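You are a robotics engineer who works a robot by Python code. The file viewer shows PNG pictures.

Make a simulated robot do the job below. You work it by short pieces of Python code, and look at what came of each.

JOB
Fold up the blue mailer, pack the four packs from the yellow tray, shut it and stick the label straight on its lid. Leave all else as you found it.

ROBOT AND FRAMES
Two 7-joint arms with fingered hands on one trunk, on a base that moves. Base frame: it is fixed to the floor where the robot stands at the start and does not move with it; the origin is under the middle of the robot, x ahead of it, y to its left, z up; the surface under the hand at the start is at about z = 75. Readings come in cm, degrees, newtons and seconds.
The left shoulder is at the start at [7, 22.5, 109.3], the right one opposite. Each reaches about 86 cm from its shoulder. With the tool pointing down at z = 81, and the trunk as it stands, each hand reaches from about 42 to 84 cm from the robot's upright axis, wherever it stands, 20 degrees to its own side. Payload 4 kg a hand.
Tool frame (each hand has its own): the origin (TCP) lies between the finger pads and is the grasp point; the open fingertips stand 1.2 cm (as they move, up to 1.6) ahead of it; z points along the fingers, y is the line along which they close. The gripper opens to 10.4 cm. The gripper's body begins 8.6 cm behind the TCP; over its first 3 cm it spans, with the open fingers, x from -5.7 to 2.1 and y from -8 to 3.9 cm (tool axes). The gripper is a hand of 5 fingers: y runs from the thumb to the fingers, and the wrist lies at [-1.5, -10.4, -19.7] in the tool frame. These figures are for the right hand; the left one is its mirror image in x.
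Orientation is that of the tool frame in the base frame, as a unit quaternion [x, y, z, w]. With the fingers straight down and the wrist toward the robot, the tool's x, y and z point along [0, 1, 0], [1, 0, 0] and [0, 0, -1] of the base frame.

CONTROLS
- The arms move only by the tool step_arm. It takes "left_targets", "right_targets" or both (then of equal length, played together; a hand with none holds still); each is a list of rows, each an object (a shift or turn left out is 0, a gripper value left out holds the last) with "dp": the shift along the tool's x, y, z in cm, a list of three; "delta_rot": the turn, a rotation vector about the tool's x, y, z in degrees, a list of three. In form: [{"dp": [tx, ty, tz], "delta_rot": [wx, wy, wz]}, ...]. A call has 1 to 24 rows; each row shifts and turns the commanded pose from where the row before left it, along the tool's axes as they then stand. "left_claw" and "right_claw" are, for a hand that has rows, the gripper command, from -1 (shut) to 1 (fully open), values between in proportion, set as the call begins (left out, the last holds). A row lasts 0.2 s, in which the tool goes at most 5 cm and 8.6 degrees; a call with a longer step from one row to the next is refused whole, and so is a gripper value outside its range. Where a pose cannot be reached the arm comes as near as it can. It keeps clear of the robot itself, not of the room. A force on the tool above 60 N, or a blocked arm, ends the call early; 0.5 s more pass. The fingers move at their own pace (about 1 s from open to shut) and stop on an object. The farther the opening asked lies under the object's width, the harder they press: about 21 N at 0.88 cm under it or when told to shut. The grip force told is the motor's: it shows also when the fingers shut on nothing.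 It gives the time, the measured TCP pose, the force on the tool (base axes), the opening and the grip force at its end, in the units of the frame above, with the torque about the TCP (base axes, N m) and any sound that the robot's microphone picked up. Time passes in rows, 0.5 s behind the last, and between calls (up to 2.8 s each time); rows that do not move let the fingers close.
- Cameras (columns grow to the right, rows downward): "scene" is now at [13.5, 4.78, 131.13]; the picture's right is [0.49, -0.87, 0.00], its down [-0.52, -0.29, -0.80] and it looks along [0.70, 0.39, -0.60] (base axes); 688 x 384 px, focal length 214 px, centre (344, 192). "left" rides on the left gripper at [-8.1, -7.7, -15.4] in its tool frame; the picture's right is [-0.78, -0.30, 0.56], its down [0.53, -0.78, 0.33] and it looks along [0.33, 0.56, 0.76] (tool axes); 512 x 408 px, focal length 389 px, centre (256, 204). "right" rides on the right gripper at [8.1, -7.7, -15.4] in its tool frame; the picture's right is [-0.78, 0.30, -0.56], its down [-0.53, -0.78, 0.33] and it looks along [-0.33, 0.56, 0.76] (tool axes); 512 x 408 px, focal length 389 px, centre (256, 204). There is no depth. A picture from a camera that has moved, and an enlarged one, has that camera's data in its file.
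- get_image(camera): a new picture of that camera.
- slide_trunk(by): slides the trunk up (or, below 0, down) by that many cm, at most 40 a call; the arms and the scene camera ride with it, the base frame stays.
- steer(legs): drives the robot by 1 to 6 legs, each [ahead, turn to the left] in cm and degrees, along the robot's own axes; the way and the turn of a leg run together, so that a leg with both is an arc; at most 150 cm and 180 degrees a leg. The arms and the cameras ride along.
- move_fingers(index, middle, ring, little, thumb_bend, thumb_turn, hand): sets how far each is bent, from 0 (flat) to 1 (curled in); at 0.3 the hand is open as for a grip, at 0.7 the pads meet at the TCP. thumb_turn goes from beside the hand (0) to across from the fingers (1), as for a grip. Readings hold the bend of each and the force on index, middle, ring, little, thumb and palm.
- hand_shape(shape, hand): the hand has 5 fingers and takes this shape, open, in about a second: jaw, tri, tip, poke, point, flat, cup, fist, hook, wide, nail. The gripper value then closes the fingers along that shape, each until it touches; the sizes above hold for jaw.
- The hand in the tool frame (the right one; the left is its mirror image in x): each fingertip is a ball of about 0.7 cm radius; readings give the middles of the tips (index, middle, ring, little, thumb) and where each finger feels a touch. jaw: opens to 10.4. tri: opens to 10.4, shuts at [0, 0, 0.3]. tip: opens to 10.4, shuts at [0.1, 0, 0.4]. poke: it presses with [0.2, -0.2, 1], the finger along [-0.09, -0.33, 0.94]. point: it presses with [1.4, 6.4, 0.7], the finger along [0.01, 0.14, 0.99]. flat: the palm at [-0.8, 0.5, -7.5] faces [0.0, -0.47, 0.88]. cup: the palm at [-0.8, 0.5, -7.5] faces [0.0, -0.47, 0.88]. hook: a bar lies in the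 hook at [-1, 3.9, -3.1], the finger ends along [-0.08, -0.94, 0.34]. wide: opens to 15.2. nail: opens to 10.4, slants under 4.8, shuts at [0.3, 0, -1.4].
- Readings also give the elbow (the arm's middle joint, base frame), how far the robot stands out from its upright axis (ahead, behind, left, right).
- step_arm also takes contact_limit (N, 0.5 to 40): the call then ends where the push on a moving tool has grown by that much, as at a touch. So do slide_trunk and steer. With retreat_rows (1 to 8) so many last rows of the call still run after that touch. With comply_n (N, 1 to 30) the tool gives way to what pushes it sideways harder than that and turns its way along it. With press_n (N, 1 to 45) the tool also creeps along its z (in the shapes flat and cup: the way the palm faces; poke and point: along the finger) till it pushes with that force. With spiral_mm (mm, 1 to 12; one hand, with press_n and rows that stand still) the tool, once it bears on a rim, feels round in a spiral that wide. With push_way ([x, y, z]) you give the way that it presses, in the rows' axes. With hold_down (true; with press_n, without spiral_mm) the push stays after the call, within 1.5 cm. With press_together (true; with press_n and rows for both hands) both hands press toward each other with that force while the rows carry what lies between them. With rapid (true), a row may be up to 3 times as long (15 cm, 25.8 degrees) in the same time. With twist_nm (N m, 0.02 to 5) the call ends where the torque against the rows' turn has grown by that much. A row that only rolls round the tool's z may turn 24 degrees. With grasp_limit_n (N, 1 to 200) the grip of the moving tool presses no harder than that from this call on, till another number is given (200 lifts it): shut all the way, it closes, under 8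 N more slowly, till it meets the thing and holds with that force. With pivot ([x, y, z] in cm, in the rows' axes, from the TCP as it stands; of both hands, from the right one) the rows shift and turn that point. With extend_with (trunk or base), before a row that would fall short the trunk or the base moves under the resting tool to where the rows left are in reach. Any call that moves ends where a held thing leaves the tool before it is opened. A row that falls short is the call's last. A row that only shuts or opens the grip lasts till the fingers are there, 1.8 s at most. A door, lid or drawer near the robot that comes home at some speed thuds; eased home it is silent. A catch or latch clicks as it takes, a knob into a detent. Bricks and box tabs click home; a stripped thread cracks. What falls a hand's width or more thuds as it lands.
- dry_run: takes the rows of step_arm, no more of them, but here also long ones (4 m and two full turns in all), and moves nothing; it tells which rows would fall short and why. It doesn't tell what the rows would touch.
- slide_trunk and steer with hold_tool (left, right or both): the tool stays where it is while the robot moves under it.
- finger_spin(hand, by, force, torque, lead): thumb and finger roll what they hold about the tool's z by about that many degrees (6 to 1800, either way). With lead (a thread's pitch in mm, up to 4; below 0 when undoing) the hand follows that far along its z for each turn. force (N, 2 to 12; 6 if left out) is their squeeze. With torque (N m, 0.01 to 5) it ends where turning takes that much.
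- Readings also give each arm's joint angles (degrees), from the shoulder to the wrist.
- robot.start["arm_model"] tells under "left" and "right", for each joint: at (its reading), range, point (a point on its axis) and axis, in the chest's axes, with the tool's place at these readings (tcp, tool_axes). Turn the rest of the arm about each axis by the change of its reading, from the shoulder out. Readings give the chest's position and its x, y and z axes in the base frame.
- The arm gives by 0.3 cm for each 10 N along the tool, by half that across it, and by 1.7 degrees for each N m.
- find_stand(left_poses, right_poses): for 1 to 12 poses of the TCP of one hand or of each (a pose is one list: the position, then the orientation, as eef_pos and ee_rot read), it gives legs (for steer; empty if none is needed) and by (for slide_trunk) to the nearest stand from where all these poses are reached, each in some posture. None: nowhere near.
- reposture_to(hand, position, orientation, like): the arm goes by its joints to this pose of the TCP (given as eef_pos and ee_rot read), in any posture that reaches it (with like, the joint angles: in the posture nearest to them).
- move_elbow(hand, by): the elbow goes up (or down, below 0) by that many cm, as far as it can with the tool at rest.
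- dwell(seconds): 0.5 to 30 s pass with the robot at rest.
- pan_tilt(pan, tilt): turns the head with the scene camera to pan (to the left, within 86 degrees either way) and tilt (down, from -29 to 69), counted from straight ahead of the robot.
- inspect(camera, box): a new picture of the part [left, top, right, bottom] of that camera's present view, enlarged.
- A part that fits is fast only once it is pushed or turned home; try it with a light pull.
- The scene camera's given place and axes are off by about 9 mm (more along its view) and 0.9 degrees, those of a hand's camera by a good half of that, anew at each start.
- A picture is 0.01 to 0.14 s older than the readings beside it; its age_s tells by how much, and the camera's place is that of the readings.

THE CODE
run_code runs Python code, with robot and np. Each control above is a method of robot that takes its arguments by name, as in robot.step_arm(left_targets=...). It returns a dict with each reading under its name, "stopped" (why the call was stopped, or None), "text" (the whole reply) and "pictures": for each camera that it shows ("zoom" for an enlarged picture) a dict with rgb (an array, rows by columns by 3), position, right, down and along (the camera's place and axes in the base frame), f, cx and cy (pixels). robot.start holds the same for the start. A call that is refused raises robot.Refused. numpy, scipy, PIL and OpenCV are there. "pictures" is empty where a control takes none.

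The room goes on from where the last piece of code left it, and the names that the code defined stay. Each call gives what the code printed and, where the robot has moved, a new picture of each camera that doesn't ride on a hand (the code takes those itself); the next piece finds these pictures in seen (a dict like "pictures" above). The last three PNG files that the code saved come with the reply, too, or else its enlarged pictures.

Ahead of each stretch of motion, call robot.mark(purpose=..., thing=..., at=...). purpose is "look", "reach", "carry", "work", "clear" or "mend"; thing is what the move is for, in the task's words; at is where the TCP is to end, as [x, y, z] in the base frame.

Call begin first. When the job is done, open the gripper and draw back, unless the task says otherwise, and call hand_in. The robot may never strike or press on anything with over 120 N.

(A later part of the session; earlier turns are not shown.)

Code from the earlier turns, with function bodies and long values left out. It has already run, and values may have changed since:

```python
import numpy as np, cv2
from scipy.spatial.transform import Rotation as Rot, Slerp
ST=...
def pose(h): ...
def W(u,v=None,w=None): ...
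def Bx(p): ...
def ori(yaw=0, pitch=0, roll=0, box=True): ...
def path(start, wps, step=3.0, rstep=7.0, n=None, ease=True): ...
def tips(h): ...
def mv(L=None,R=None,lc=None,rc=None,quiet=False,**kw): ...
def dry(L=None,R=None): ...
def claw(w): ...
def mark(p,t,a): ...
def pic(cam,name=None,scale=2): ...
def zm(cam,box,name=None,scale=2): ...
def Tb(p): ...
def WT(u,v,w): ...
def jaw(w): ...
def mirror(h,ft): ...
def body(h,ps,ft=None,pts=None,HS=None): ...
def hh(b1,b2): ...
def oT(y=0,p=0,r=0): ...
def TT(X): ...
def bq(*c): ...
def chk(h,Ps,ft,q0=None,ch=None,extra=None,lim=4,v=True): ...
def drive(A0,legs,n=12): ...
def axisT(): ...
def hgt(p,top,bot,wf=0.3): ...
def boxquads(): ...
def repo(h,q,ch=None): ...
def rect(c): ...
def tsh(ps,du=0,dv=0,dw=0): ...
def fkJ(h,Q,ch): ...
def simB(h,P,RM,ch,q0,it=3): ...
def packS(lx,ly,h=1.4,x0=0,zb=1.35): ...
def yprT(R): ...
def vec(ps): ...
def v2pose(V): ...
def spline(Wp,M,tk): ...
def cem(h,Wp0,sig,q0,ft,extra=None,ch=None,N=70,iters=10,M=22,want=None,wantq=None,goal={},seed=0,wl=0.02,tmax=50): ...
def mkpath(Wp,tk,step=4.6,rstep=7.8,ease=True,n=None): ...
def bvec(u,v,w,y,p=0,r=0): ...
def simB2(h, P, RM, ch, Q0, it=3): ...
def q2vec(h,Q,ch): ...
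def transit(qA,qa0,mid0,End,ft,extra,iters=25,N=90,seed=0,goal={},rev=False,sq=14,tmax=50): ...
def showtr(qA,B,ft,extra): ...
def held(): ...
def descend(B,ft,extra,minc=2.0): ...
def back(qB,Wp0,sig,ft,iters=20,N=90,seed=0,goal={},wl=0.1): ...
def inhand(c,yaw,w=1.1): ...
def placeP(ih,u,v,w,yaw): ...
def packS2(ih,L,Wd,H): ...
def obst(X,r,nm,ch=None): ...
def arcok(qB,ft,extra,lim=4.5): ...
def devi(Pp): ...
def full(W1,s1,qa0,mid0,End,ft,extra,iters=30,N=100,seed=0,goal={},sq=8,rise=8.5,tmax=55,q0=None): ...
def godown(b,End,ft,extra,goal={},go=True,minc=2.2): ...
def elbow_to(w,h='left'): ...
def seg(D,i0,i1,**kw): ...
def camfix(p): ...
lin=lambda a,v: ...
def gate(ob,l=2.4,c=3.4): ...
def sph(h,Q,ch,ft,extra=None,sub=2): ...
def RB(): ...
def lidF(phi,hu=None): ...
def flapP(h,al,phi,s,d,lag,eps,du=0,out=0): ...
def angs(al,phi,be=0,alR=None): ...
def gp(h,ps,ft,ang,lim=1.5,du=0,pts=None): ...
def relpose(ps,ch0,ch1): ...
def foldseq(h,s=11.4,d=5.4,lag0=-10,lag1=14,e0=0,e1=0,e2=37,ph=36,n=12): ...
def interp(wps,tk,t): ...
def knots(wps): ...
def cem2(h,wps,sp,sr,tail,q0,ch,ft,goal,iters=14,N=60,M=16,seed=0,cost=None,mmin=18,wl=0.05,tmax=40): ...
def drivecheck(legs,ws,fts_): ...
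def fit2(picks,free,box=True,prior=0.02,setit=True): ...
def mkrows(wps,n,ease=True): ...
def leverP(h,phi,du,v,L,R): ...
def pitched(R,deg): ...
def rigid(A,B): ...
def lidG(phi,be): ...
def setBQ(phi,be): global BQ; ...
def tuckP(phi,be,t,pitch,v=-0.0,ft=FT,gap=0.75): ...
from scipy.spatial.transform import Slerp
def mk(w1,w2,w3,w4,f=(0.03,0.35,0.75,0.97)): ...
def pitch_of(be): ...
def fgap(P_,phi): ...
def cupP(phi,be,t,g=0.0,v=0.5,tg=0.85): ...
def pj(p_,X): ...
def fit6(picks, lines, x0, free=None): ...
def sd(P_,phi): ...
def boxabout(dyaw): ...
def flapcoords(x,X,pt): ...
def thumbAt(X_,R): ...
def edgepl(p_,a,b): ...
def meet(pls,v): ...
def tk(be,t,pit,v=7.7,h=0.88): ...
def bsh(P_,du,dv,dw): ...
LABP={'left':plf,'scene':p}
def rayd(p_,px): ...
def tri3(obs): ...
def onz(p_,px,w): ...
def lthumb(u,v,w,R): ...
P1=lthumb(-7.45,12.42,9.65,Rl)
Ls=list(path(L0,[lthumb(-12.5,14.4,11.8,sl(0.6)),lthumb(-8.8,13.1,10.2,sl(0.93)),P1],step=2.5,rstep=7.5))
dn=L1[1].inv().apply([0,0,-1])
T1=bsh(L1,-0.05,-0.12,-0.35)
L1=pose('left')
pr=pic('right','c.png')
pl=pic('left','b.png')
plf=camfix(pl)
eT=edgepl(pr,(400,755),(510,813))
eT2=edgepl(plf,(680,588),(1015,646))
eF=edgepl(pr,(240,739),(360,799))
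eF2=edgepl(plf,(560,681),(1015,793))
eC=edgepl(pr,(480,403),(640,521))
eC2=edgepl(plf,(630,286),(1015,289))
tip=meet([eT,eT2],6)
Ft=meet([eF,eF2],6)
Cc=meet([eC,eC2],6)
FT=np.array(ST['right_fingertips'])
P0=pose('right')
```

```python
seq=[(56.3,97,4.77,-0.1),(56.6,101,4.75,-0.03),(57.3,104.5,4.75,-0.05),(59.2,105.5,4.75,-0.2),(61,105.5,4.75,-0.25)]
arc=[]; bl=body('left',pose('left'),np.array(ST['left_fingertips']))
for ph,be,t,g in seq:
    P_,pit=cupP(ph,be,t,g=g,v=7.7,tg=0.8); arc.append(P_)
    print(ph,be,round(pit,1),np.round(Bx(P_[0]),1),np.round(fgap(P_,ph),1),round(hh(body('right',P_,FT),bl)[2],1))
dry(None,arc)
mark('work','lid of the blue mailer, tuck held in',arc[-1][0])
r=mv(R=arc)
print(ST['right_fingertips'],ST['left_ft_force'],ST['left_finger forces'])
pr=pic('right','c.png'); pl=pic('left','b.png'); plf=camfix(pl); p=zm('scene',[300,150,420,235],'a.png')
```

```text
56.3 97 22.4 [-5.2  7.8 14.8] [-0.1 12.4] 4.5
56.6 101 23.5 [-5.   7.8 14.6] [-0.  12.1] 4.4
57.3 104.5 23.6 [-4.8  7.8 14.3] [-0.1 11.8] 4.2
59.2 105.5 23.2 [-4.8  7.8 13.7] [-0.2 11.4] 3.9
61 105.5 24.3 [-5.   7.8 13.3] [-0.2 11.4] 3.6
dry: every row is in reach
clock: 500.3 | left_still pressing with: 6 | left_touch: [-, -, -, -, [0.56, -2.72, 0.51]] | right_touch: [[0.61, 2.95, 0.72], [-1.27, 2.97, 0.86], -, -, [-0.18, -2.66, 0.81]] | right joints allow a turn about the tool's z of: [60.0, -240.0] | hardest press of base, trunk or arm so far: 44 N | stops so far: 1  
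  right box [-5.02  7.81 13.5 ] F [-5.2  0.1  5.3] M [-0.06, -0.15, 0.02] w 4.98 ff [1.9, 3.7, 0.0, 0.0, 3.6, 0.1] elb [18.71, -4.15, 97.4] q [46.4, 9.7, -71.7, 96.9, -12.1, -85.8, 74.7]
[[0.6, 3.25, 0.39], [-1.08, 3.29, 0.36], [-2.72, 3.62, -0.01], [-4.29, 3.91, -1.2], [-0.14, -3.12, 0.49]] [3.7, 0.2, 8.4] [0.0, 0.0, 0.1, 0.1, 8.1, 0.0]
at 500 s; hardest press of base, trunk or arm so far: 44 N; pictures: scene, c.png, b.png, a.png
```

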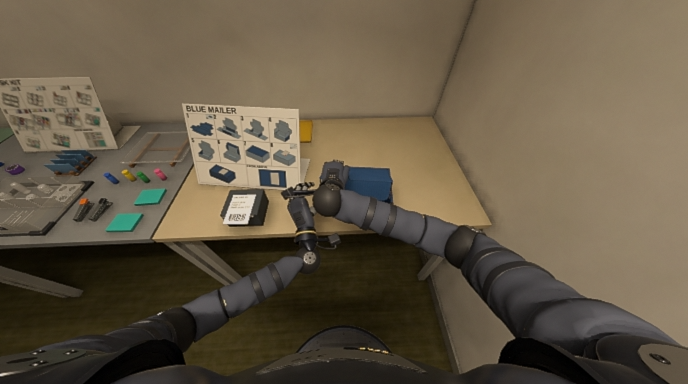

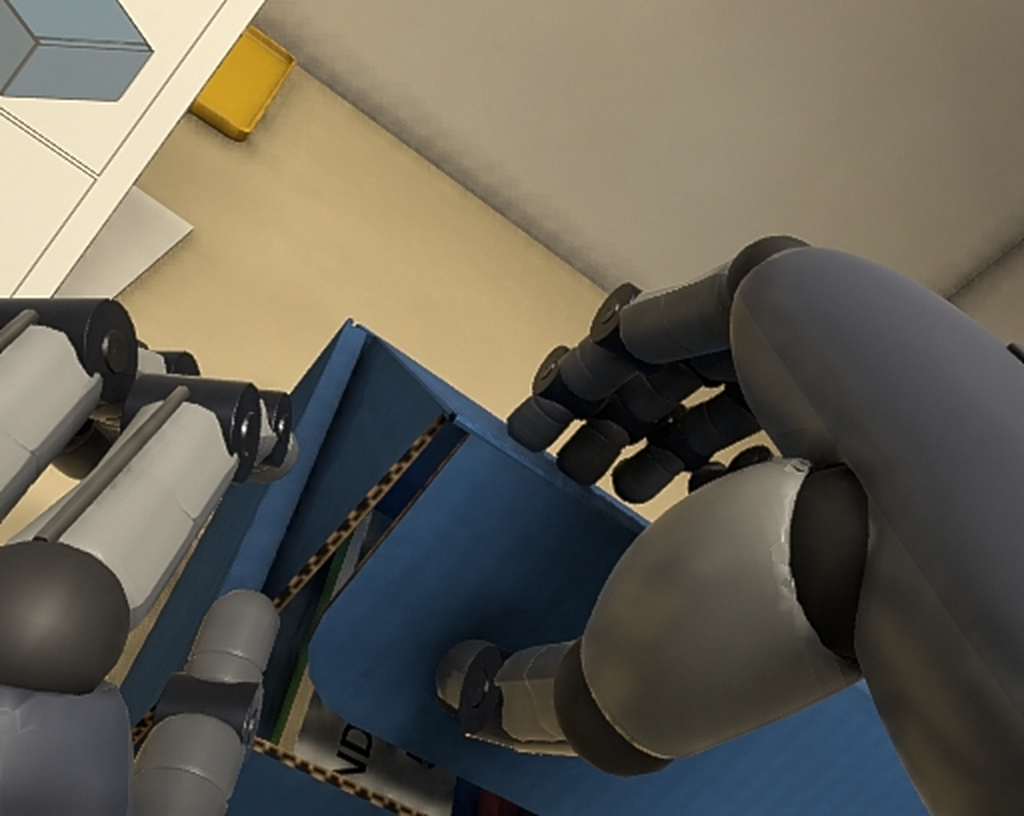

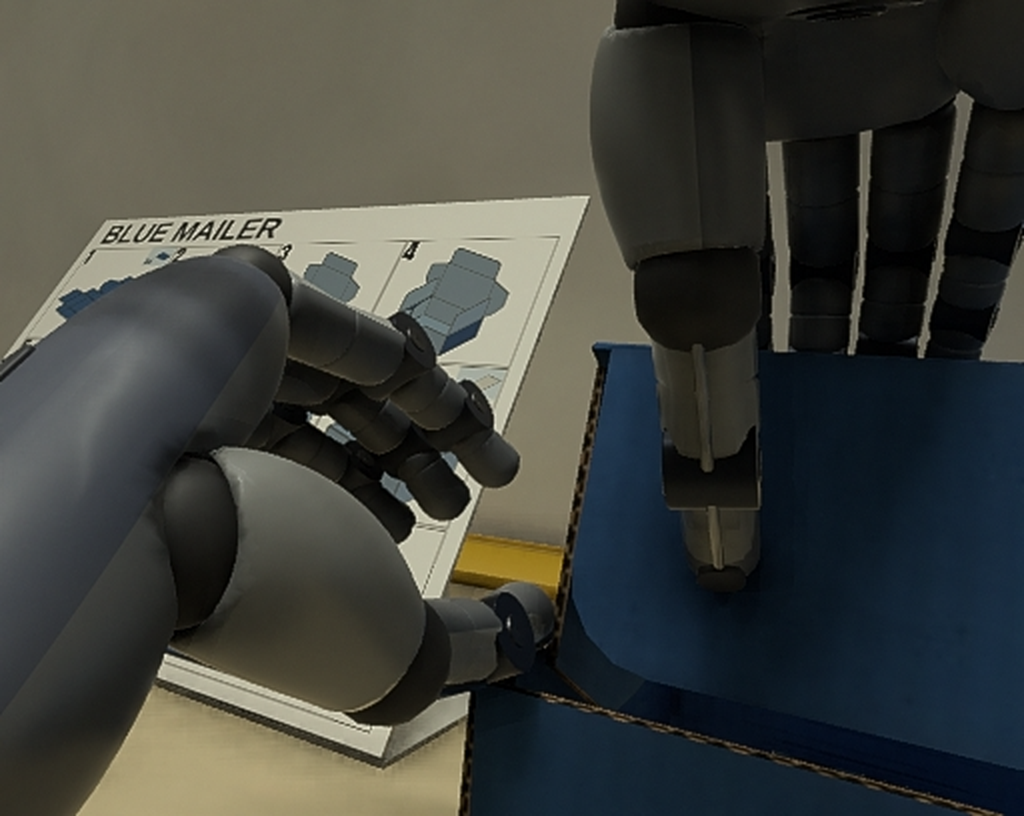

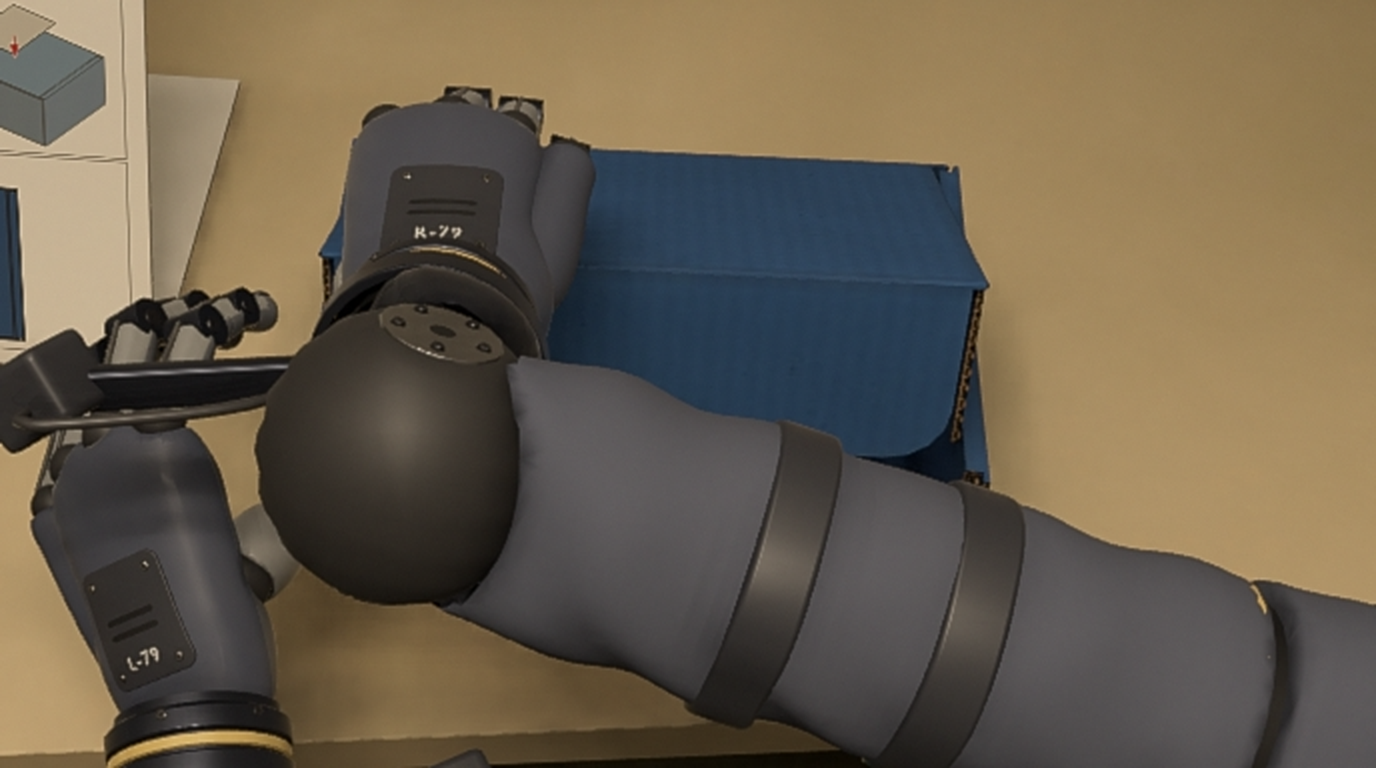

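```python
eT=edgepl(pr,(400,753),(525,813)); eT2=edgepl(plf,(660,682),(1015,762))
eF=edgepl(pr,(270,748),(410,812)); eF2=edgepl(plf,(560,698),(1000,810))
eC=edgepl(pr,(470,428),(640,528)); eC2=edgepl(plf,(620,345),(1015,362))
tip=meet([eT,eT2],6); Ft=meet([eF,eF2],6); Cc=meet([eC,eC2],6)
print('tip',tip,'F top',Ft,'crease',Cc,'dir',np.degrees(np.arctan2(-(tip-Cc)[0],(tip-Cc)[1])),np.linalg.norm(tip-Cc),'r',np.hypot(tip[0]-8.25,tip[1]-8.4))
print(np.round(Bx(tips('right')[4]),2),np.round(Bx(tips('right')[0]),2))
FT2=FT.copy()
for ph in (64,67,70,72):
    P_,pit=cupP(ph,104,4.7,g=-0.15,v=7.7,tg=0.8); H,es,en,C,et,nt=lidG(ph,104)
    print(ph,round(pit,1),np.round(Bx(P_[0]+P_[1].apply(FT[4])),2),np.round(C+7.5*et,2),gp('right',P_,FT,angs(89,ph,104),lim=1.2),hh(body('right',P_,FT),bl))
```

```text
tip [-7.93  8.95] F top [-8.81  8.42] crease [-5.4  16.14] dir 160.60972846174244 7.62728202356556 r 16.19372929984153
[-7.66  7.66 11.77] [-1.9   8.42 14.49]
64 28.2 [-7.8   7.7  10.94] [-7.6   8.03] lid/index:-0.1 lid/little:1.0 lid/middle:-0.2 lid/ring:0.1 tuck/thumb:-0.0 ('thumb', 'thumb', 3.3)
67 31.2 [-7.91  7.7  10.1 ] [-7.56  7.2 ] lid/index:-0.1 lid/little:1.0 lid/middle:-0.2 lid/ring:0.1 tuck/thumb:-0.0 ('thumb', 'thumb', 2.9)
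70 34.2 [-7.98  7.7   9.25] [-7.48  6.38] F/thumb:0.7 lid/index:-0.1 lid/little:1.0 lid/middle:-0.2 lid/ring:0.1 tuck/thumb:-0.0 ('wrist', 'cam', 1.2)
72 36.2 [-8.    7.7   8.68] [-7.39  5.83] F/thumb:0.1 lid/index:-0.1 lid/little:1.0 lid/middle:-0.2 lid/ring:0.1 tuck/thumb:-0.0 ('wrist', 'cam', 0.1)
at 500 s; hardest press of base, trunk or arm so far: 44 N; pictures: none, as the robot has not moved
```

```python
def abouthinge(P_,deg):
    Hh=W(8.25,0,8.4); R=pitched(Rot.identity(),-deg)
    return (Hh+R.apply(P_[0]-Hh),R*P_[1])
P0=arc[-1]
arc2=[abouthinge(P0,d) for d in (1.5,3.5,5.3,6.3)]
for P_ in arc2: print(np.round(Bx(P_[0]+P_[1].apply(FT[4])),2),np.round(Bx(W(0,0,0)+P_[1].apply([0,0,1])),2),hh(body('right',P_,FT),bl))
assert Bx(arc2[-1][0])[2]<Bx(P0[0])[2]-1
dry(None,arc2)
r=mv(R=arc2)
print(ST['right_fingertips'],ST['left_ft_force'],ST['left_finger forces'])
pr=pic('right','c.png'); pl=pic('left','b.png'); plf=camfix(pl); p=zm('scene',[300,150,420,235],'a.png')
```

```text
[-7.62  7.7  11.26] [ 0.43 -0.   -0.9 ] ('thumb', 'thumb', 3.4)
[-7.71  7.7  10.71] [ 0.47 -0.   -0.88] ('thumb', 'thumb', 3.2)
[-7.78  7.7  10.2 ] [ 0.49  0.   -0.87] ('thumb', 'thumb', 3.0)
[-7.81  7.7   9.92] [ 0.51  0.   -0.86] ('thumb', 'thumb', 2.9)
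dry: every row is in reach
clock: 501.8 | left_still pressing with: 6 | left_touch: [-, -, -, -, [0.73, -2.86, 0.47]] | right_touch: [[0.59, 2.94, 0.76], [-1.2, 2.97, 0.91], -, -, [-0.09, -2.71, 0.77]] | right joints allow a turn about the tool's z of: [50.0, -100.0] | hardest press of base, trunk or arm so far: 44 N | stops so far: 1  
  right box [-5.63  7.92 11.96] F [-5.2  0.7  3.8] M [-0.02, -0.11, 0.0] w 4.99 ff [1.7, 3.1, 0.1, 0.0, 4.2, 0.0] elb [17.38, -4.43, 95.97] q [43.6, 10.4, -75.7, 96.3, -21.9, -83.8, 79.8]
[[0.6, 3.25, 0.39], [-1.08, 3.29, 0.36], [-2.72, 3.62, -0.01], [-4.29, 3.91, -1.2], [-0.14, -3.12, 0.49]] [2.2, 1.4, 5.9] [0.0, 0.0, 0.0, 0.1, 5.8, 0.0]
at 502 s; hardest press of base, trunk or arm so far: 44 N; pictures: scene, c.png, b.png, a.png
```

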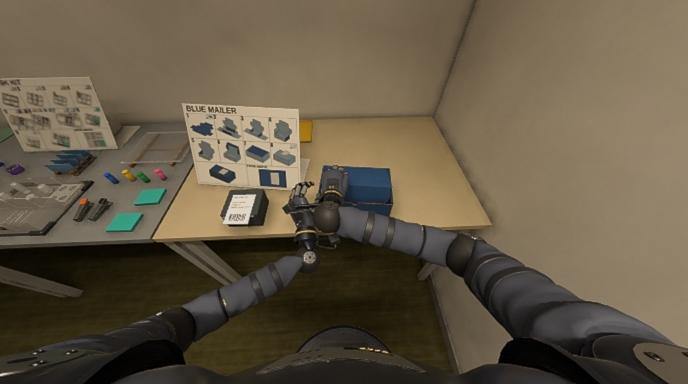

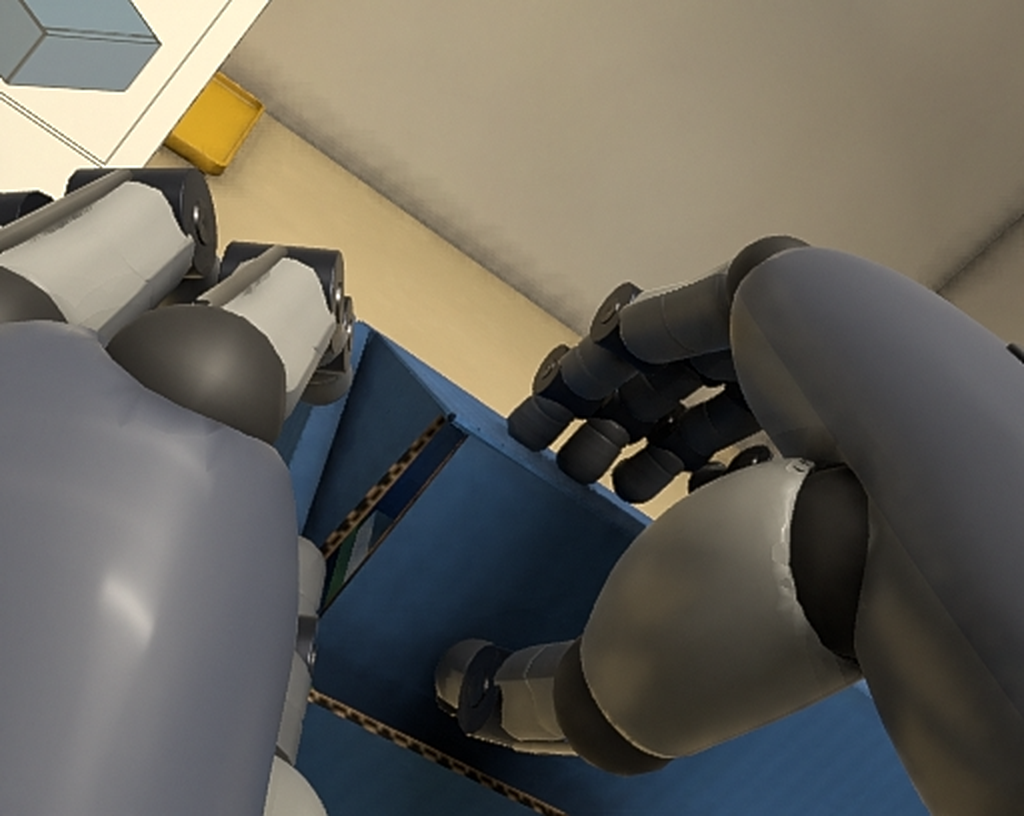

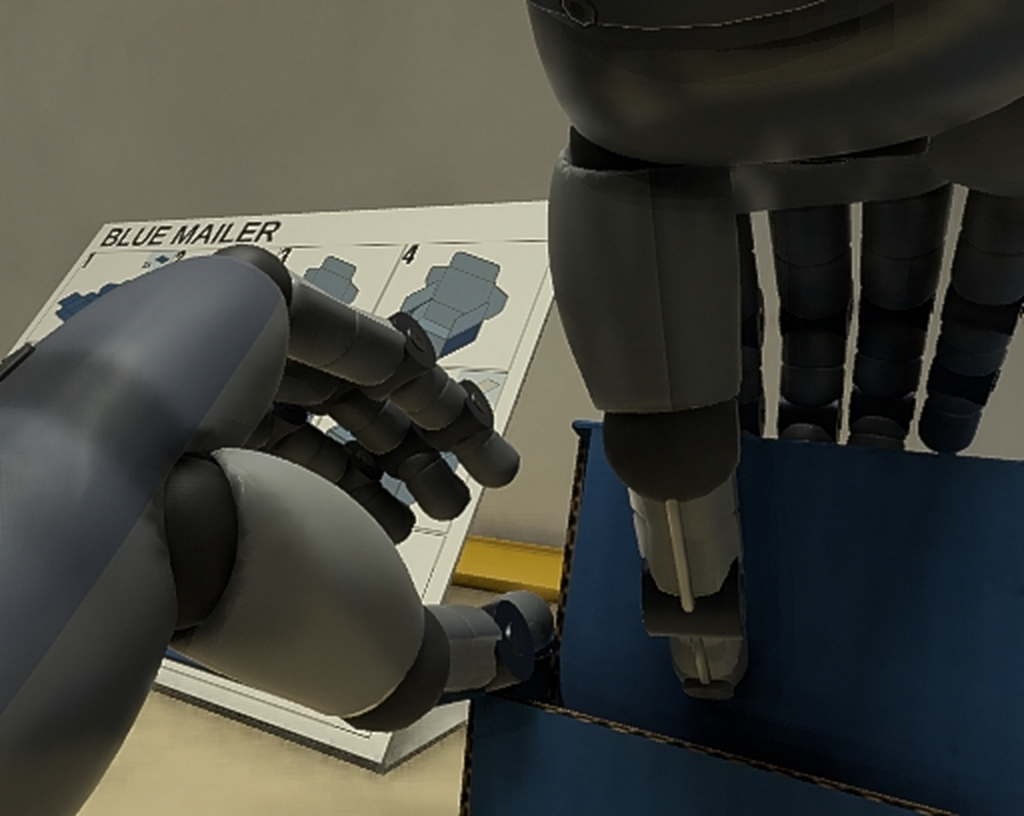

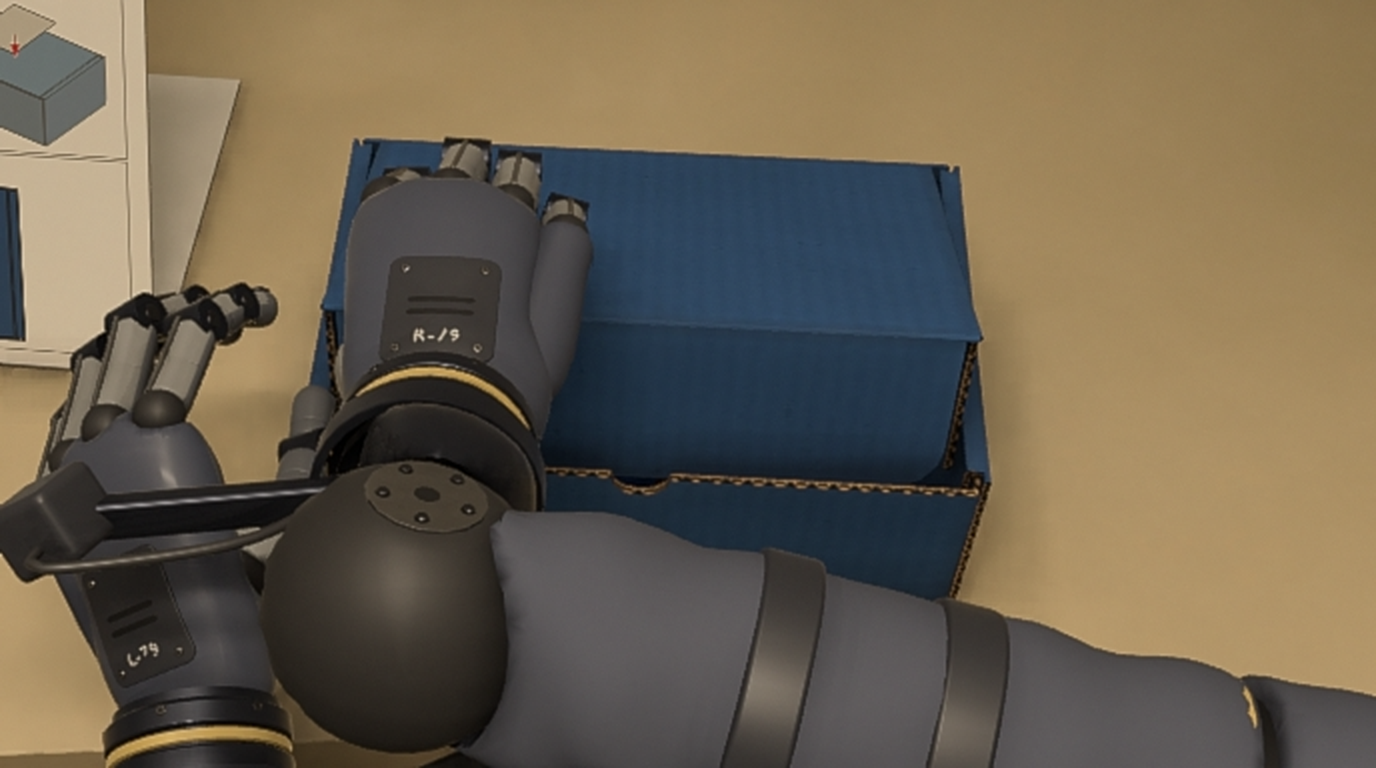

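```python
LC={}
for nm_,a,b in [('nl',(47,52),(69,540)),('nr',(104,207),(182,536)),('fr',(338,271),(217,405)),('fl',(283,149),(117,406))]:
    X,e=tri3([(LABP['left'],a),(LABP['scene'],b)]); LC[nm_]=Tb(X); print(nm_,np.round(Tb(X),2),e)
print(np.linalg.norm(LC['nl']-LC['nr']),np.linalg.norm(LC['fl']-LC['fr']),np.linalg.norm(LC['nl']-LC['fl']),np.linalg.norm(LC['nr']-LC['fr']))
for nm_,a,b in [('peel r',(172,226),(207,500)),('stand front r bottom',None,(250,546)),('peel l',(100,62),(60,503))]:
    if a: X,e=tri3([(LABP['left'],a),(LABP['scene'],b)]); print(nm_,np.round(Tb(X),2),e)
    else: print(nm_,np.round(Tb(onz(LABP['scene'],b,0)),2),np.round(Tb(onz(LABP['scene'],(92,549),0)),2))
zs=zm('scene',[215,180,280,236],'a.png')
from PIL import Image
Image.fromarray(LABP['left']['rgb'][0:180,0:220]).resize((1100,900),Image.BICUBIC).save('b.png')
```

```text
nl [-25.74  55.93   7.19] [0.05, 0.05]
nr [-25.73  48.26   7.11] [0.02, 0.02]
fr [-14.15  48.27   7.28] [0.07, 0.07]
fl [-14.28  55.73   7.64] [0.0, 0.0]
7.673746017686616 7.469591460644105 11.46993008032508 11.581830238233593
peel r [-24.08  46.65   8.48] [0.31, 0.31]
stand front r bottom [-22.42  46.29   0.  ] [-22.17  58.4    0.  ]
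peel l [-22.46  57.94   6.59] [0.16, 0.16]
at 502 s; hardest press of base, trunk or arm so far: 44 N; pictures: a.png, b.png
```

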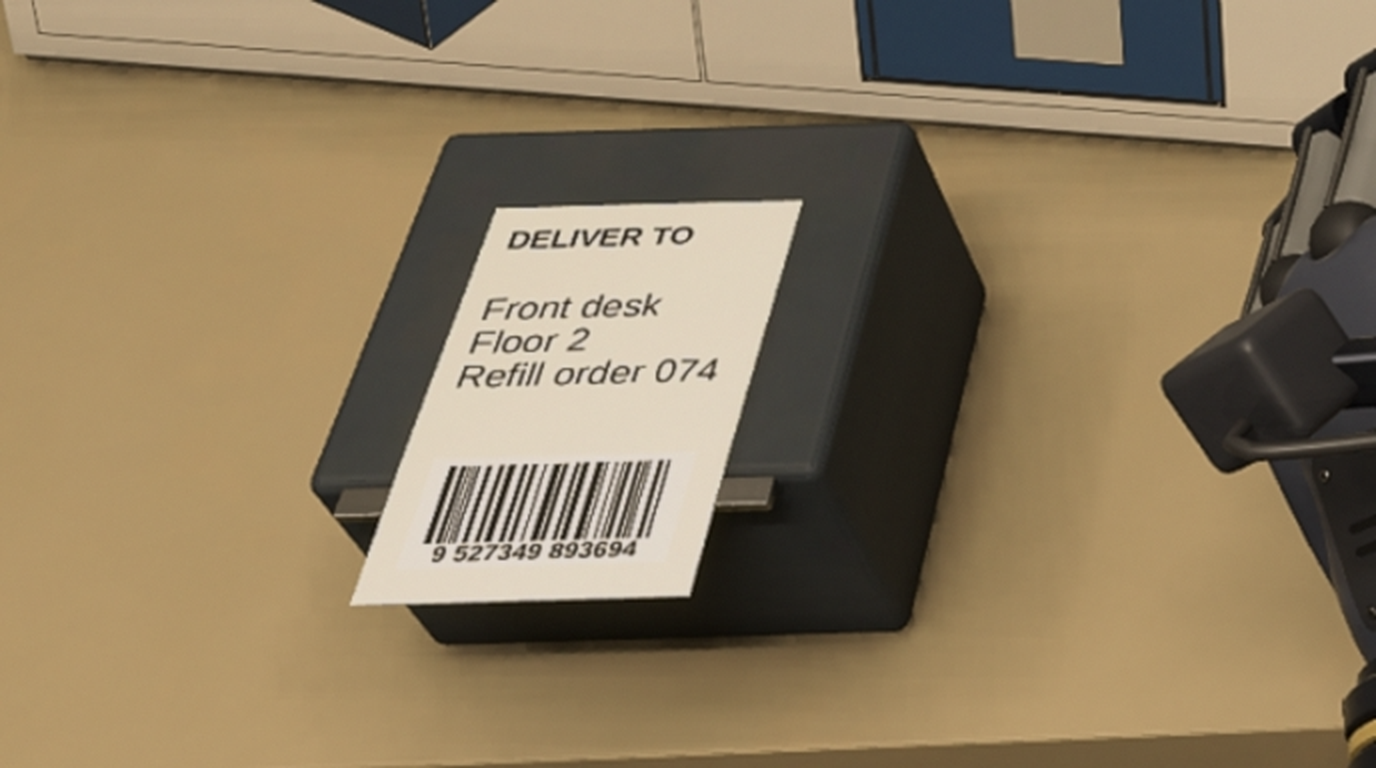

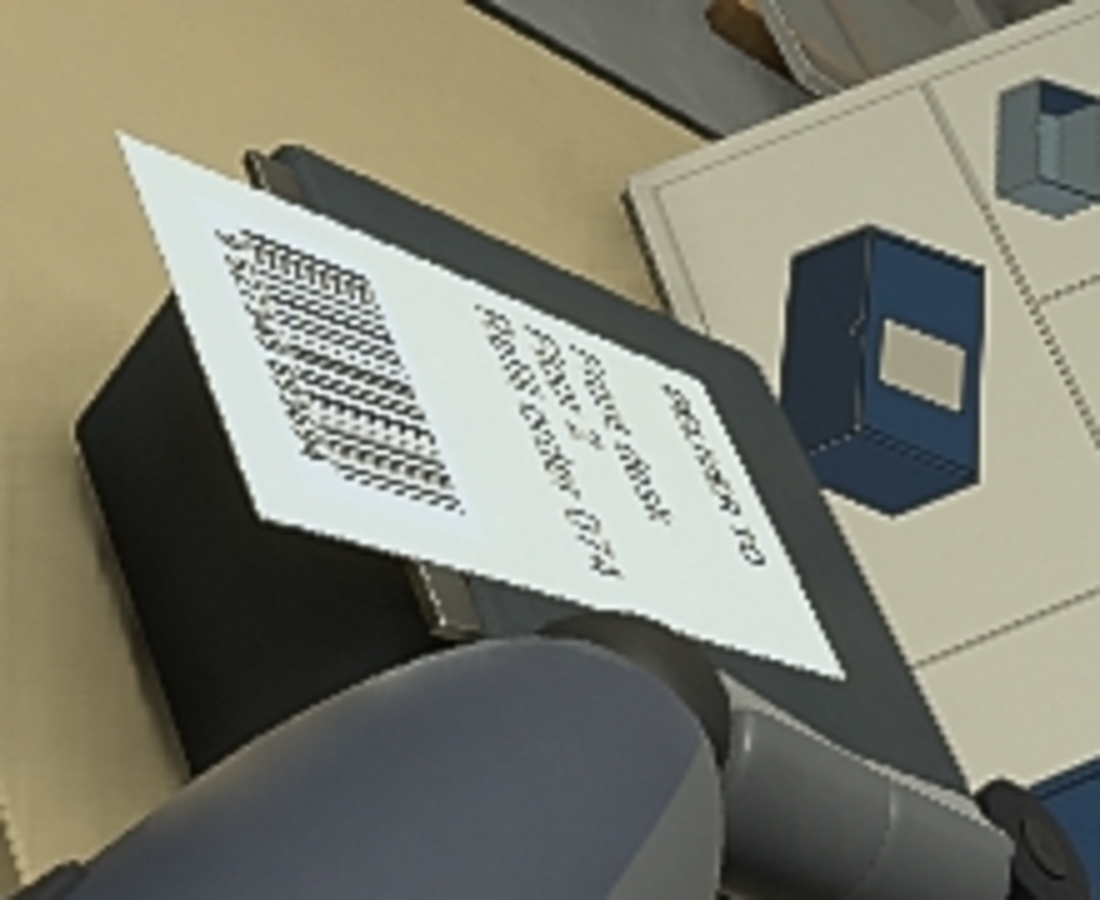

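```python
FT=np.array(ST['right_fingertips']); P0=pose('right')
Fm=lambda ft:(ft[0]+ft[1])/2
x=Bx(P0[0]+P0[1].apply(Fm(FT))); print(np.round(x,2))
eC=edgepl(pr,(470,428),(640,528)); eC2=edgepl(plf,(590,424),(1015,462)); Cc=meet([eC,eC2],6); print('crease',Cc,90-np.degrees(np.arctan2(Cc[1]-8.4,8.25-Cc[0])))
for ph in (66,67,68): print(ph,sd(P0[0]+P0[1].apply(Fm(FT)),ph))
FN=FT.copy(); FN[0]=[0.6,3.6,0.42]; FN[1]=[-1.1,3.55,0.38]
def lidpress(ph,s,h,pit,v=7.7,ft=FN):
    H,es,en,C,et,nt=lidG(ph,90); c=H+s*es-h*en; R=ori(0,pit,0)
    return (W(c[0],v,c[1])-R.apply(Fm(ft)),R)
print(sd(P0[0]+P0[1].apply(Fm(FN)),67),np.degrees(np.arcsin((Bx(W(0,0,0)+P0[1].apply([0,0,1])))[0])))
seq=[(68,11.7,28),(70.5,12.1,23.5),(73.5,12.3,18),(77,12.4,12.5),(81,12.5,7.5),(84.5,12.6,4.5),(87,12.6,3),(88,12.6,3)]
Rs=[lidpress(ph,s,0.55,pit) for ph,s,pit in seq]
for (ph,s,pit),P_ in zip(seq,Rs): print(ph,np.round(Bx(P_[0]+P_[1].apply(FN[4])),2),gp('right',P_,FN,angs(89,ph,np.interp(ph,[67,75,90],[98,95,86])),lim=1.0))
setBQ(88,88)
Q,ob,nm=chk('right',[P0]+Rs,FN); print(np.round(Q[:,5]))
# left
L0=pose('left'); fo=mirror('left',jaw(2.6))
Rlab=oT(0,90,0); print([np.round(TT(W(0,0,0)+Rlab.apply(e)) if False else Tb(WT(0,0,0)+Rlab.apply(e)),2) for e in np.eye(3)], np.round(Tb(L0[0]),1))
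GL=(WT(-25.0,52.1,7.2),Rlab); PGL=tsh(GL,-4.2,0,0)
sl=Slerp([0,1],Rot.concatenate([L0[1],Rlab]))
wpL=[bsh(L0,-0.6,0.3,1.2),(WT(-23.5,30.5,12.0),sl(0.15)),(WT(-29.5,41,10),sl(0.6)),(WT(-30.5,49.5,7.8),sl(0.93)),PGL]
Lp=list(path(L0,wpL,step=4.0,rstep=7.5)); print(len(Lp))
Q,ob,nm=chk('left',[L0]+Lp+[GL],fo); print(np.round(Q[[0,4,8,-2,-1]]))
```

```text
[-2.64  7.69 13.33]
crease [-6.15 14.28] 67.7974675366775
66 (np.float64(11.95), np.float64(-0.08), np.float64(7.69))
67 (np.float64(11.95), np.float64(-0.29), np.float64(7.69))
68 (np.float64(11.94), np.float64(-0.49), np.float64(7.69))
(np.float64(11.75), np.float64(-0.52), np.float64(7.68)) 31.10037572937975
68 [-8.26  7.81 10.07] lid/index:-0.2 lid/middle:-0.3 lid/ring:0.1 tuck/thumb:-0.2
70.5 [-9.08  7.81 10.21] lid/index:-0.2 lid/middle:-0.2 lid/ring:0.1 tuck/thumb:0.7
73.5 [-9.73  7.81 10.27] lid/index:-0.2 lid/middle:-0.2 lid/ring:0.1
77 [-10.23   7.81  10.19] lid/index:-0.3 lid/middle:-0.2 lid/ring:0.1
81 [-10.64   7.81   9.94] lid/index:-0.3 lid/middle:-0.2 lid/ring:0.2
84.5 [-10.91   7.81   9.54] lid/index:-0.3 lid/middle:-0.2 lid/ring:0.2
87 [-10.99   7.81   9.17] lid/index:-0.3 lid/middle:-0.2 lid/ring:0.2
88 [-11.     7.81   8.95] lid/index:-0.3 lid/middle:-0.2 lid/ring:0.2
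right err 0.0 marg 24 q [46.0, 7.0, -64.0, 92.0, 7.0, -90.0, 67.0] E [-43.0, -5.0, 22.0] | F 0.9(thumb@0) L 2.8(index@8) lid -0.1(index@8) tuck 0.3(thumb@0) flap 2.4(index@8)
[-84. -84. -86. -88. -89. -90. -91. -90. -90.]
[array([0., 1., 0.]), array([0., 0., 1.]), array([ 1., -0.,  0.])] [-16.8  27.6  11.3]
11
left err 0.0 marg 20 q [7.0, 46.0, -62.0, 75.0, 71.0, 91.0, -25.0] E [-61.0, 65.0, 21.0] | F 0.2(thumb@0) L 0.4(thumb@0) lid 0.1(thumb@0) tuck 0.4(thumb@0) flap 0.4(thumb@0) table 3.3(thumb@12) stand -0.8(thumb@12)
[[ 16.  24. -61.  92.  97.  67. -35.]
 [  7.  34. -64. 102.  86.  77. -39.]
 [  0.  47. -64.  93.  73.  90. -33.]
 [  2.  49. -63.  79.  70.  95. -27.]
 [  7.  46. -62.  75.  71.  91. -25.]]
at 502 s; hardest press of base, trunk or arm so far: 44 N; pictures: none, as the robot has not moved
```

```python
seq=[(68.3,11.75,28),(70.5,12.1,23.5),(73.3,12.3,18),(75.5,12.35,14.5),(77.7,12.4,11.5),(80.5,12.45,8),(83.5,12.5,5.5),(86,12.5,4),(87.5,12.5,3),(88,12.5,3)]
Rs=[lidpress(ph,s,0.55,pit) for ph,s,pit in seq]
wpL=[bsh(L0,-1.2,1.0,0.9),(WT(-23.5,31,12.0),sl(0.15)),(WT(-29.5,41,10),sl(0.6)),(WT(-30.5,49.5,7.8),sl(0.93)),PGL]
Lp=[bsh(L0,0,0,-0.35)]*2+[bsh(L0,0,0,-0.1),bsh(L0,-0.5,0.4,0.6)]+list(path(bsh(L0,-0.5,0.4,0.6),wpL[1:],step=3.8,rstep=7.5))
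Rs+= [Rs[-1]]*(len(Lp)-len(Rs))
phs=[s_[0] for s_ in seq]+[88]*(len(Lp)-len(seq))
for a,b,ph in zip(Lp,Rs,phs): print(ph,np.round(Bx(a[0]),1),gp('left',a,fo,angs(89,ph,92),lim=1.0),round(hh(body('left',a,fo),body('right',b,FN))[2],1))
dry(Lp,Rs)
mark('work','lid of the blue mailer',Rs[-1][0])
r=mv(L=Lp,R=Rs)
print(ST['right_fingertips'])
pr=pic('right','c.png'); pl=pic('left','b.png'); plf=camfix(pl); p=zm('scene',[235,105,485,275],'a.png')
```

```text
68.3 [-7.1 13.7 10.9] F/thumb:0.1 tuck/thumb:0.5 eFL/thumb:0.3 SL/thumb:-0.0 spL/thumb:-0.0 inL/thumb:0.0 dL/thumb:0.8 3.0
70.5 [-7.1 13.7 10.9] F/thumb:0.1 tuck/thumb:0.5 eFL/thumb:0.3 SL/thumb:-0.0 spL/thumb:-0.0 inL/thumb:0.0 dL/thumb:0.8 2.9
73.3 [-7.1 13.7 11.2] F/thumb:0.3 tuck/thumb:0.5 eFL/thumb:0.5 SL/thumb:0.2 spL/thumb:0.2 inL/thumb:0.2 dL/thumb:0.7 2.8
75.5 [-7.6 14.1 11.9] tuck/thumb:0.9 SL/thumb:0.9 3.1
77.7 [-8.8 14.3 11.9]  3.4
80.5 [-11.3  15.1  12. ]  4.6
83.5 [-14.1  16.4  12. ]  6.3
86 [-16.5  18.5  11.7]  7.6
87.5 [-18.7  21.2  11.1]  9.5
88 [-20.4  24.2  10.4]  11.9
88 [-21.5  27.1   9.7]  14.4
88 [-22.4  30.3   8.8]  17.2
88 [-22.8  33.5   8. ]  20.0
88 [-22.4  35.8   7.4]  21.8
88 [-21.8  36.8   7.2]  22.6
dry: every row is in reach
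clock: 503.1 | left_touch: [-, -, -, -, [0.67, -3.09, 0.56]] | right_touch: [-, -, -, -, [0.13, -1.22, 0.68]] | left joints allow a turn about the tool's z of: [220.0, -80.0] | right joints allow a turn about the tool's z of: [60.0, -240.0] | hardest press of base, trunk or arm so far: 44 N | stops so far: 1 | stopped in row 5 (right hand): the held thing left the tool; the commanded pose is now the measured one | STOP: stopped in row 5 (right hand): the held thing left the tool; the commanded pose is now the measured one
  left box [-7.03 13.52 11.41] F [-1.8  1.2  4. ] M [-0.03, 0.1, -0.04] w 2.89 ff [0.0, 0.1, 0.2, 0.0, 4.3, 0.0] elb [0.31, 55.35, 90.09] q [16.0, 24.0, -60.8, 92.6, 97.3, 66.8, -35.1]
  right box [-6.8   7.92 11.75] F [-0.8  1.1  0.1] M [0.0, 0.01, 0.02] w 3.71 ff [0.1, 0.1, 0.0, 0.1, 0.5, 0.1] elb [18.31, -3.6, 96.64] q [45.0, 9.3, -70.1, 97.1, -7.4, -87.7, 73.1]
[[0.6, 3.25, 0.39], [-1.03, 3.15, 0.44], [-2.72, 3.62, -0.01], [-4.29, 3.91, -1.2], [0.04, -1.9, 0.48]]
at 503 s; hardest press of base, trunk or arm so far: 44 N; pictures: scene, c.png, b.png, a.png
```

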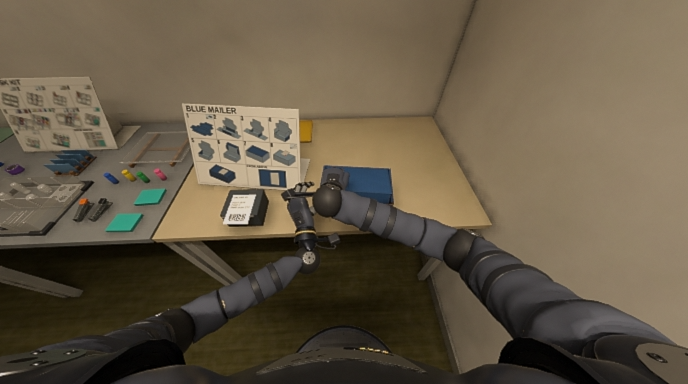

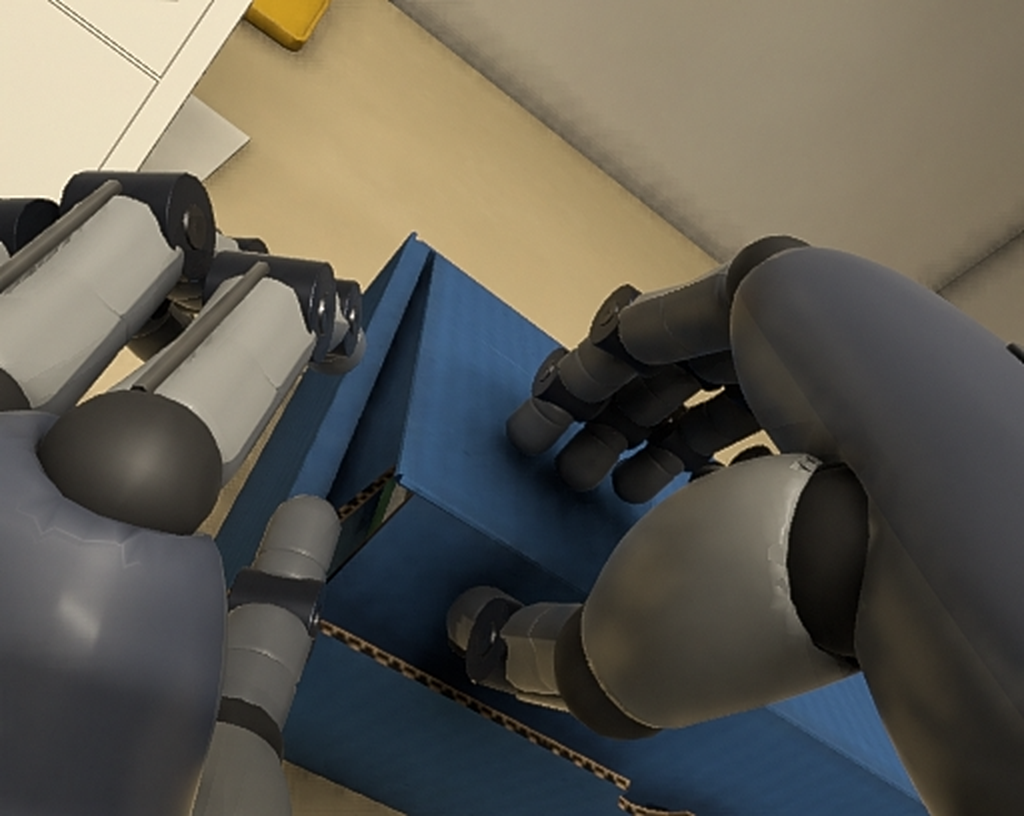

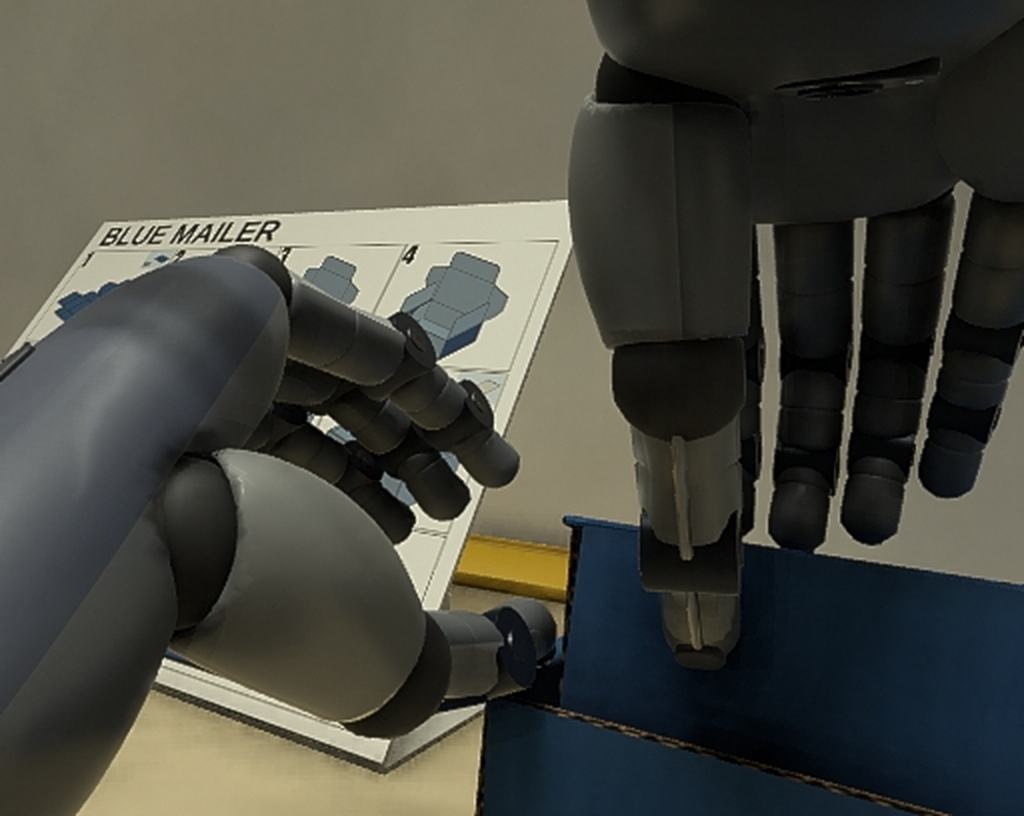

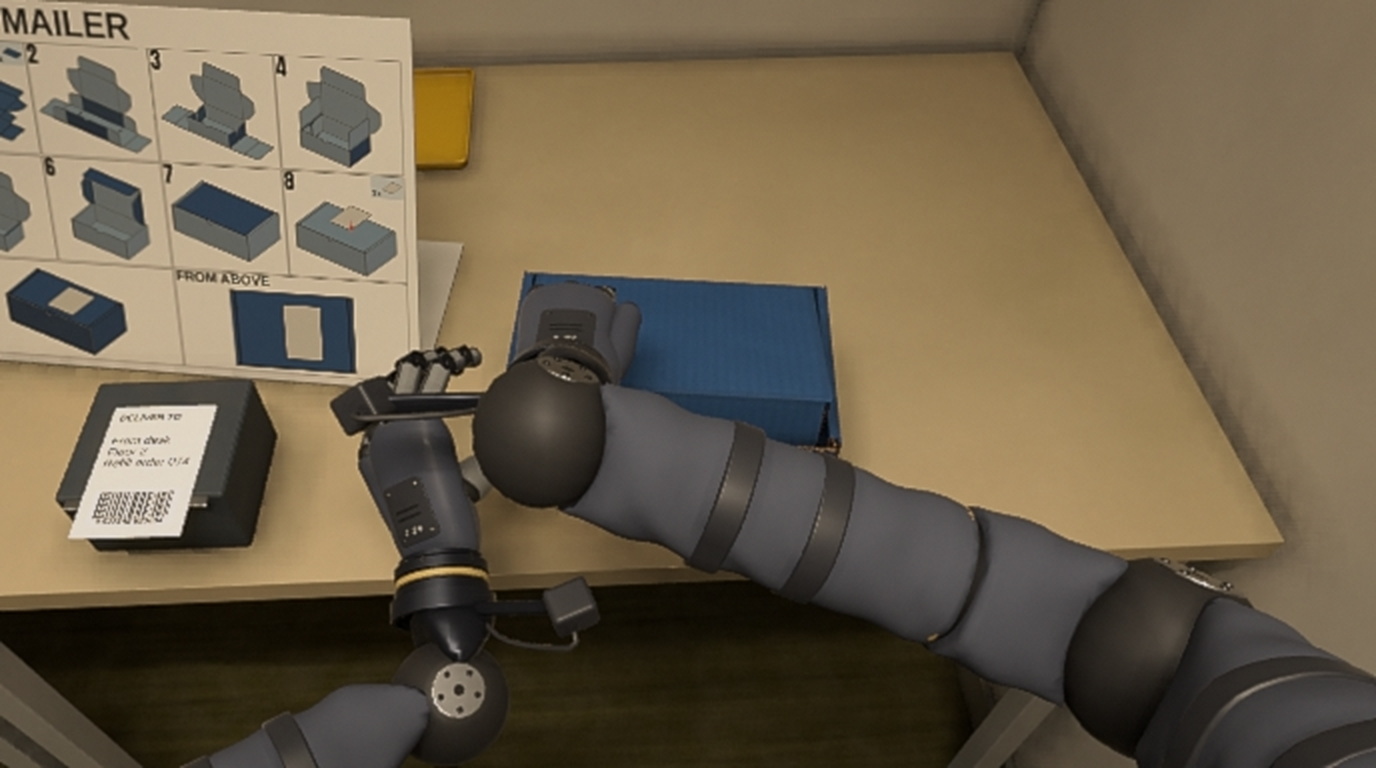

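```python
P0=pose('right'); L0=pose('left')
eC=edgepl(pr,(420,492),(580,588)); eC2=edgepl(plf,(590,523),(1015,583)); Cc=meet([eC,eC2],6); ph0=90-np.degrees(np.arctan2(Cc[1]-8.4,8.25-Cc[0])); print('crease',Cc,ph0)
FN=np.array([[0.6,3.52,0.43],[-1.1,3.52,0.38],[-2.75,3.55,0.0],[-4.3,3.7,-1.2],[0,-3.55,0.3]])
print(sd(P0[0]+P0[1].apply(Fm(FN)),ph0),np.round(Bx(tips('left')[4]),2))
seq=[(75,12.3,15.5),(76,12.35,13.5),(77.5,12.4,11.5),(80.3,12.45,8.5),(83.3,12.5,6),(85.8,12.5,4),(87.4,12.5,3),(88,12.5,3)]
Rs=[lidpress(ph,s,0.55,pit,ft=FN) for ph,s,pit in seq]
sl=Slerp([0,1],Rot.concatenate([L0[1],Rlab]))
l1=bsh(L0,-0.2,0.2,0.6); l2=bsh(L0,-1.0,0.7,1.0)
wpL=[(WT(-23.5,31,12.2),sl(0.15)),(WT(-29.5,41,10),sl(0.6)),(WT(-30.5,49.5,7.8),sl(0.93)),PGL]
Lp=[l1,l2]+list(path(l2,wpL,step=3.8,rstep=7.5))
Rs+= [Rs[-1]]*(len(Lp)-len(Rs))
phs=[s_[0] for s_ in seq]+[88]*(len(Lp)-len(seq))
for a,b,ph in list(zip(Lp,Rs,phs))[:7]: print(ph,np.round(Bx(a[0]),1),gp('left',a,fo,angs(89,ph,92),lim=1.0),round(hh(body('left',a,fo),body('right',b,FN))[2],1),gp('right',b,FN,angs(89,ph,92),lim=1.0))
dry(Lp,Rs)
r=mv(L=Lp,R=Rs,rc=claw(5.6))
print(ST['right_fingertips'])
pr=pic('right','c.png'); pl=pic('left','b.png'); plf=camfix(pl); p=zm('scene',[200,125,450,295],'a.png')
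```

```text
crease [-7.26 12.13] 76.48298155731996
(np.float64(12.21), np.float64(-1.25), np.float64(7.65)) [-7.53 12.15  9.43]
75 [-7.2 13.7 12. ] tuck/thumb:0.5 dL/thumb:0.7 2.6 lid/index:-0.3 lid/middle:-0.2 lid/ring:0.1
76 [-8.  14.2 12.4]  3.1 lid/index:-0.3 lid/middle:-0.2 lid/ring:0.1
77.5 [-9.4 14.5 12.4]  3.5 lid/index:-0.3 lid/middle:-0.2 lid/ring:0.1
80.3 [-12.1  15.4  12.3]  4.8 lid/index:-0.3 lid/middle:-0.2 lid/ring:0.2
83.3 [-15.   17.1  12.1]  6.8 lid/index:-0.3 lid/middle:-0.2 lid/ring:0.2
85.8 [-17.6  19.7  11.5]  8.4 lid/index:-0.3 lid/middle:-0.2 lid/ring:0.2
87.4 [-19.7  22.8  10.7]  11.0 lid/index:-0.3 lid/middle:-0.2 lid/ring:0.2
dry: every row is in reach
clock: 506.0 | right_touch: [-, [-1.04, 3.59, 1.24], -, -, -] | left joints allow a turn about the tool's z of: [130.0, -320.0] | right joints allow a turn about the tool's z of: [50.0, -160.0] | hardest press of base, trunk or arm so far: 44 N | stops so far: 1  
  left box [-22.   36.9   7.2] F [-0.4  1.1  1.2] M [-0.01, 0.0, 0.01] w 2.78 ff [0.1, 0.0, 0.0, 0.0, 0.1, 0.0] elb [-8.05, 66.79, 96.24] q [1.3, 48.4, -62.1, 79.0, 69.2, 95.4, -27.0]
  right box [-7.25  7.94 10.33] F [ 5.7 -0.7 12.1] M [-0.14, -0.49, 0.02] w 5.63 ff [0.2, 12.2, 0.1, 0.1, 0.0, 0.1] elb [18.74, -2.36, 97.05] q [45.9, 6.8, -63.7, 91.9, 6.6, -90.1, 66.2]
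[[0.53, 3.5, 0.42], [-1.08, 3.62, 0.42], [-2.72, 3.62, -0.01], [-4.27, 3.79, -1.14], [0.0, -3.66, 0.33]]
at 506 s; hardest press of base, trunk or arm so far: 44 N; pictures: scene, c.png, b.png, a.png
```

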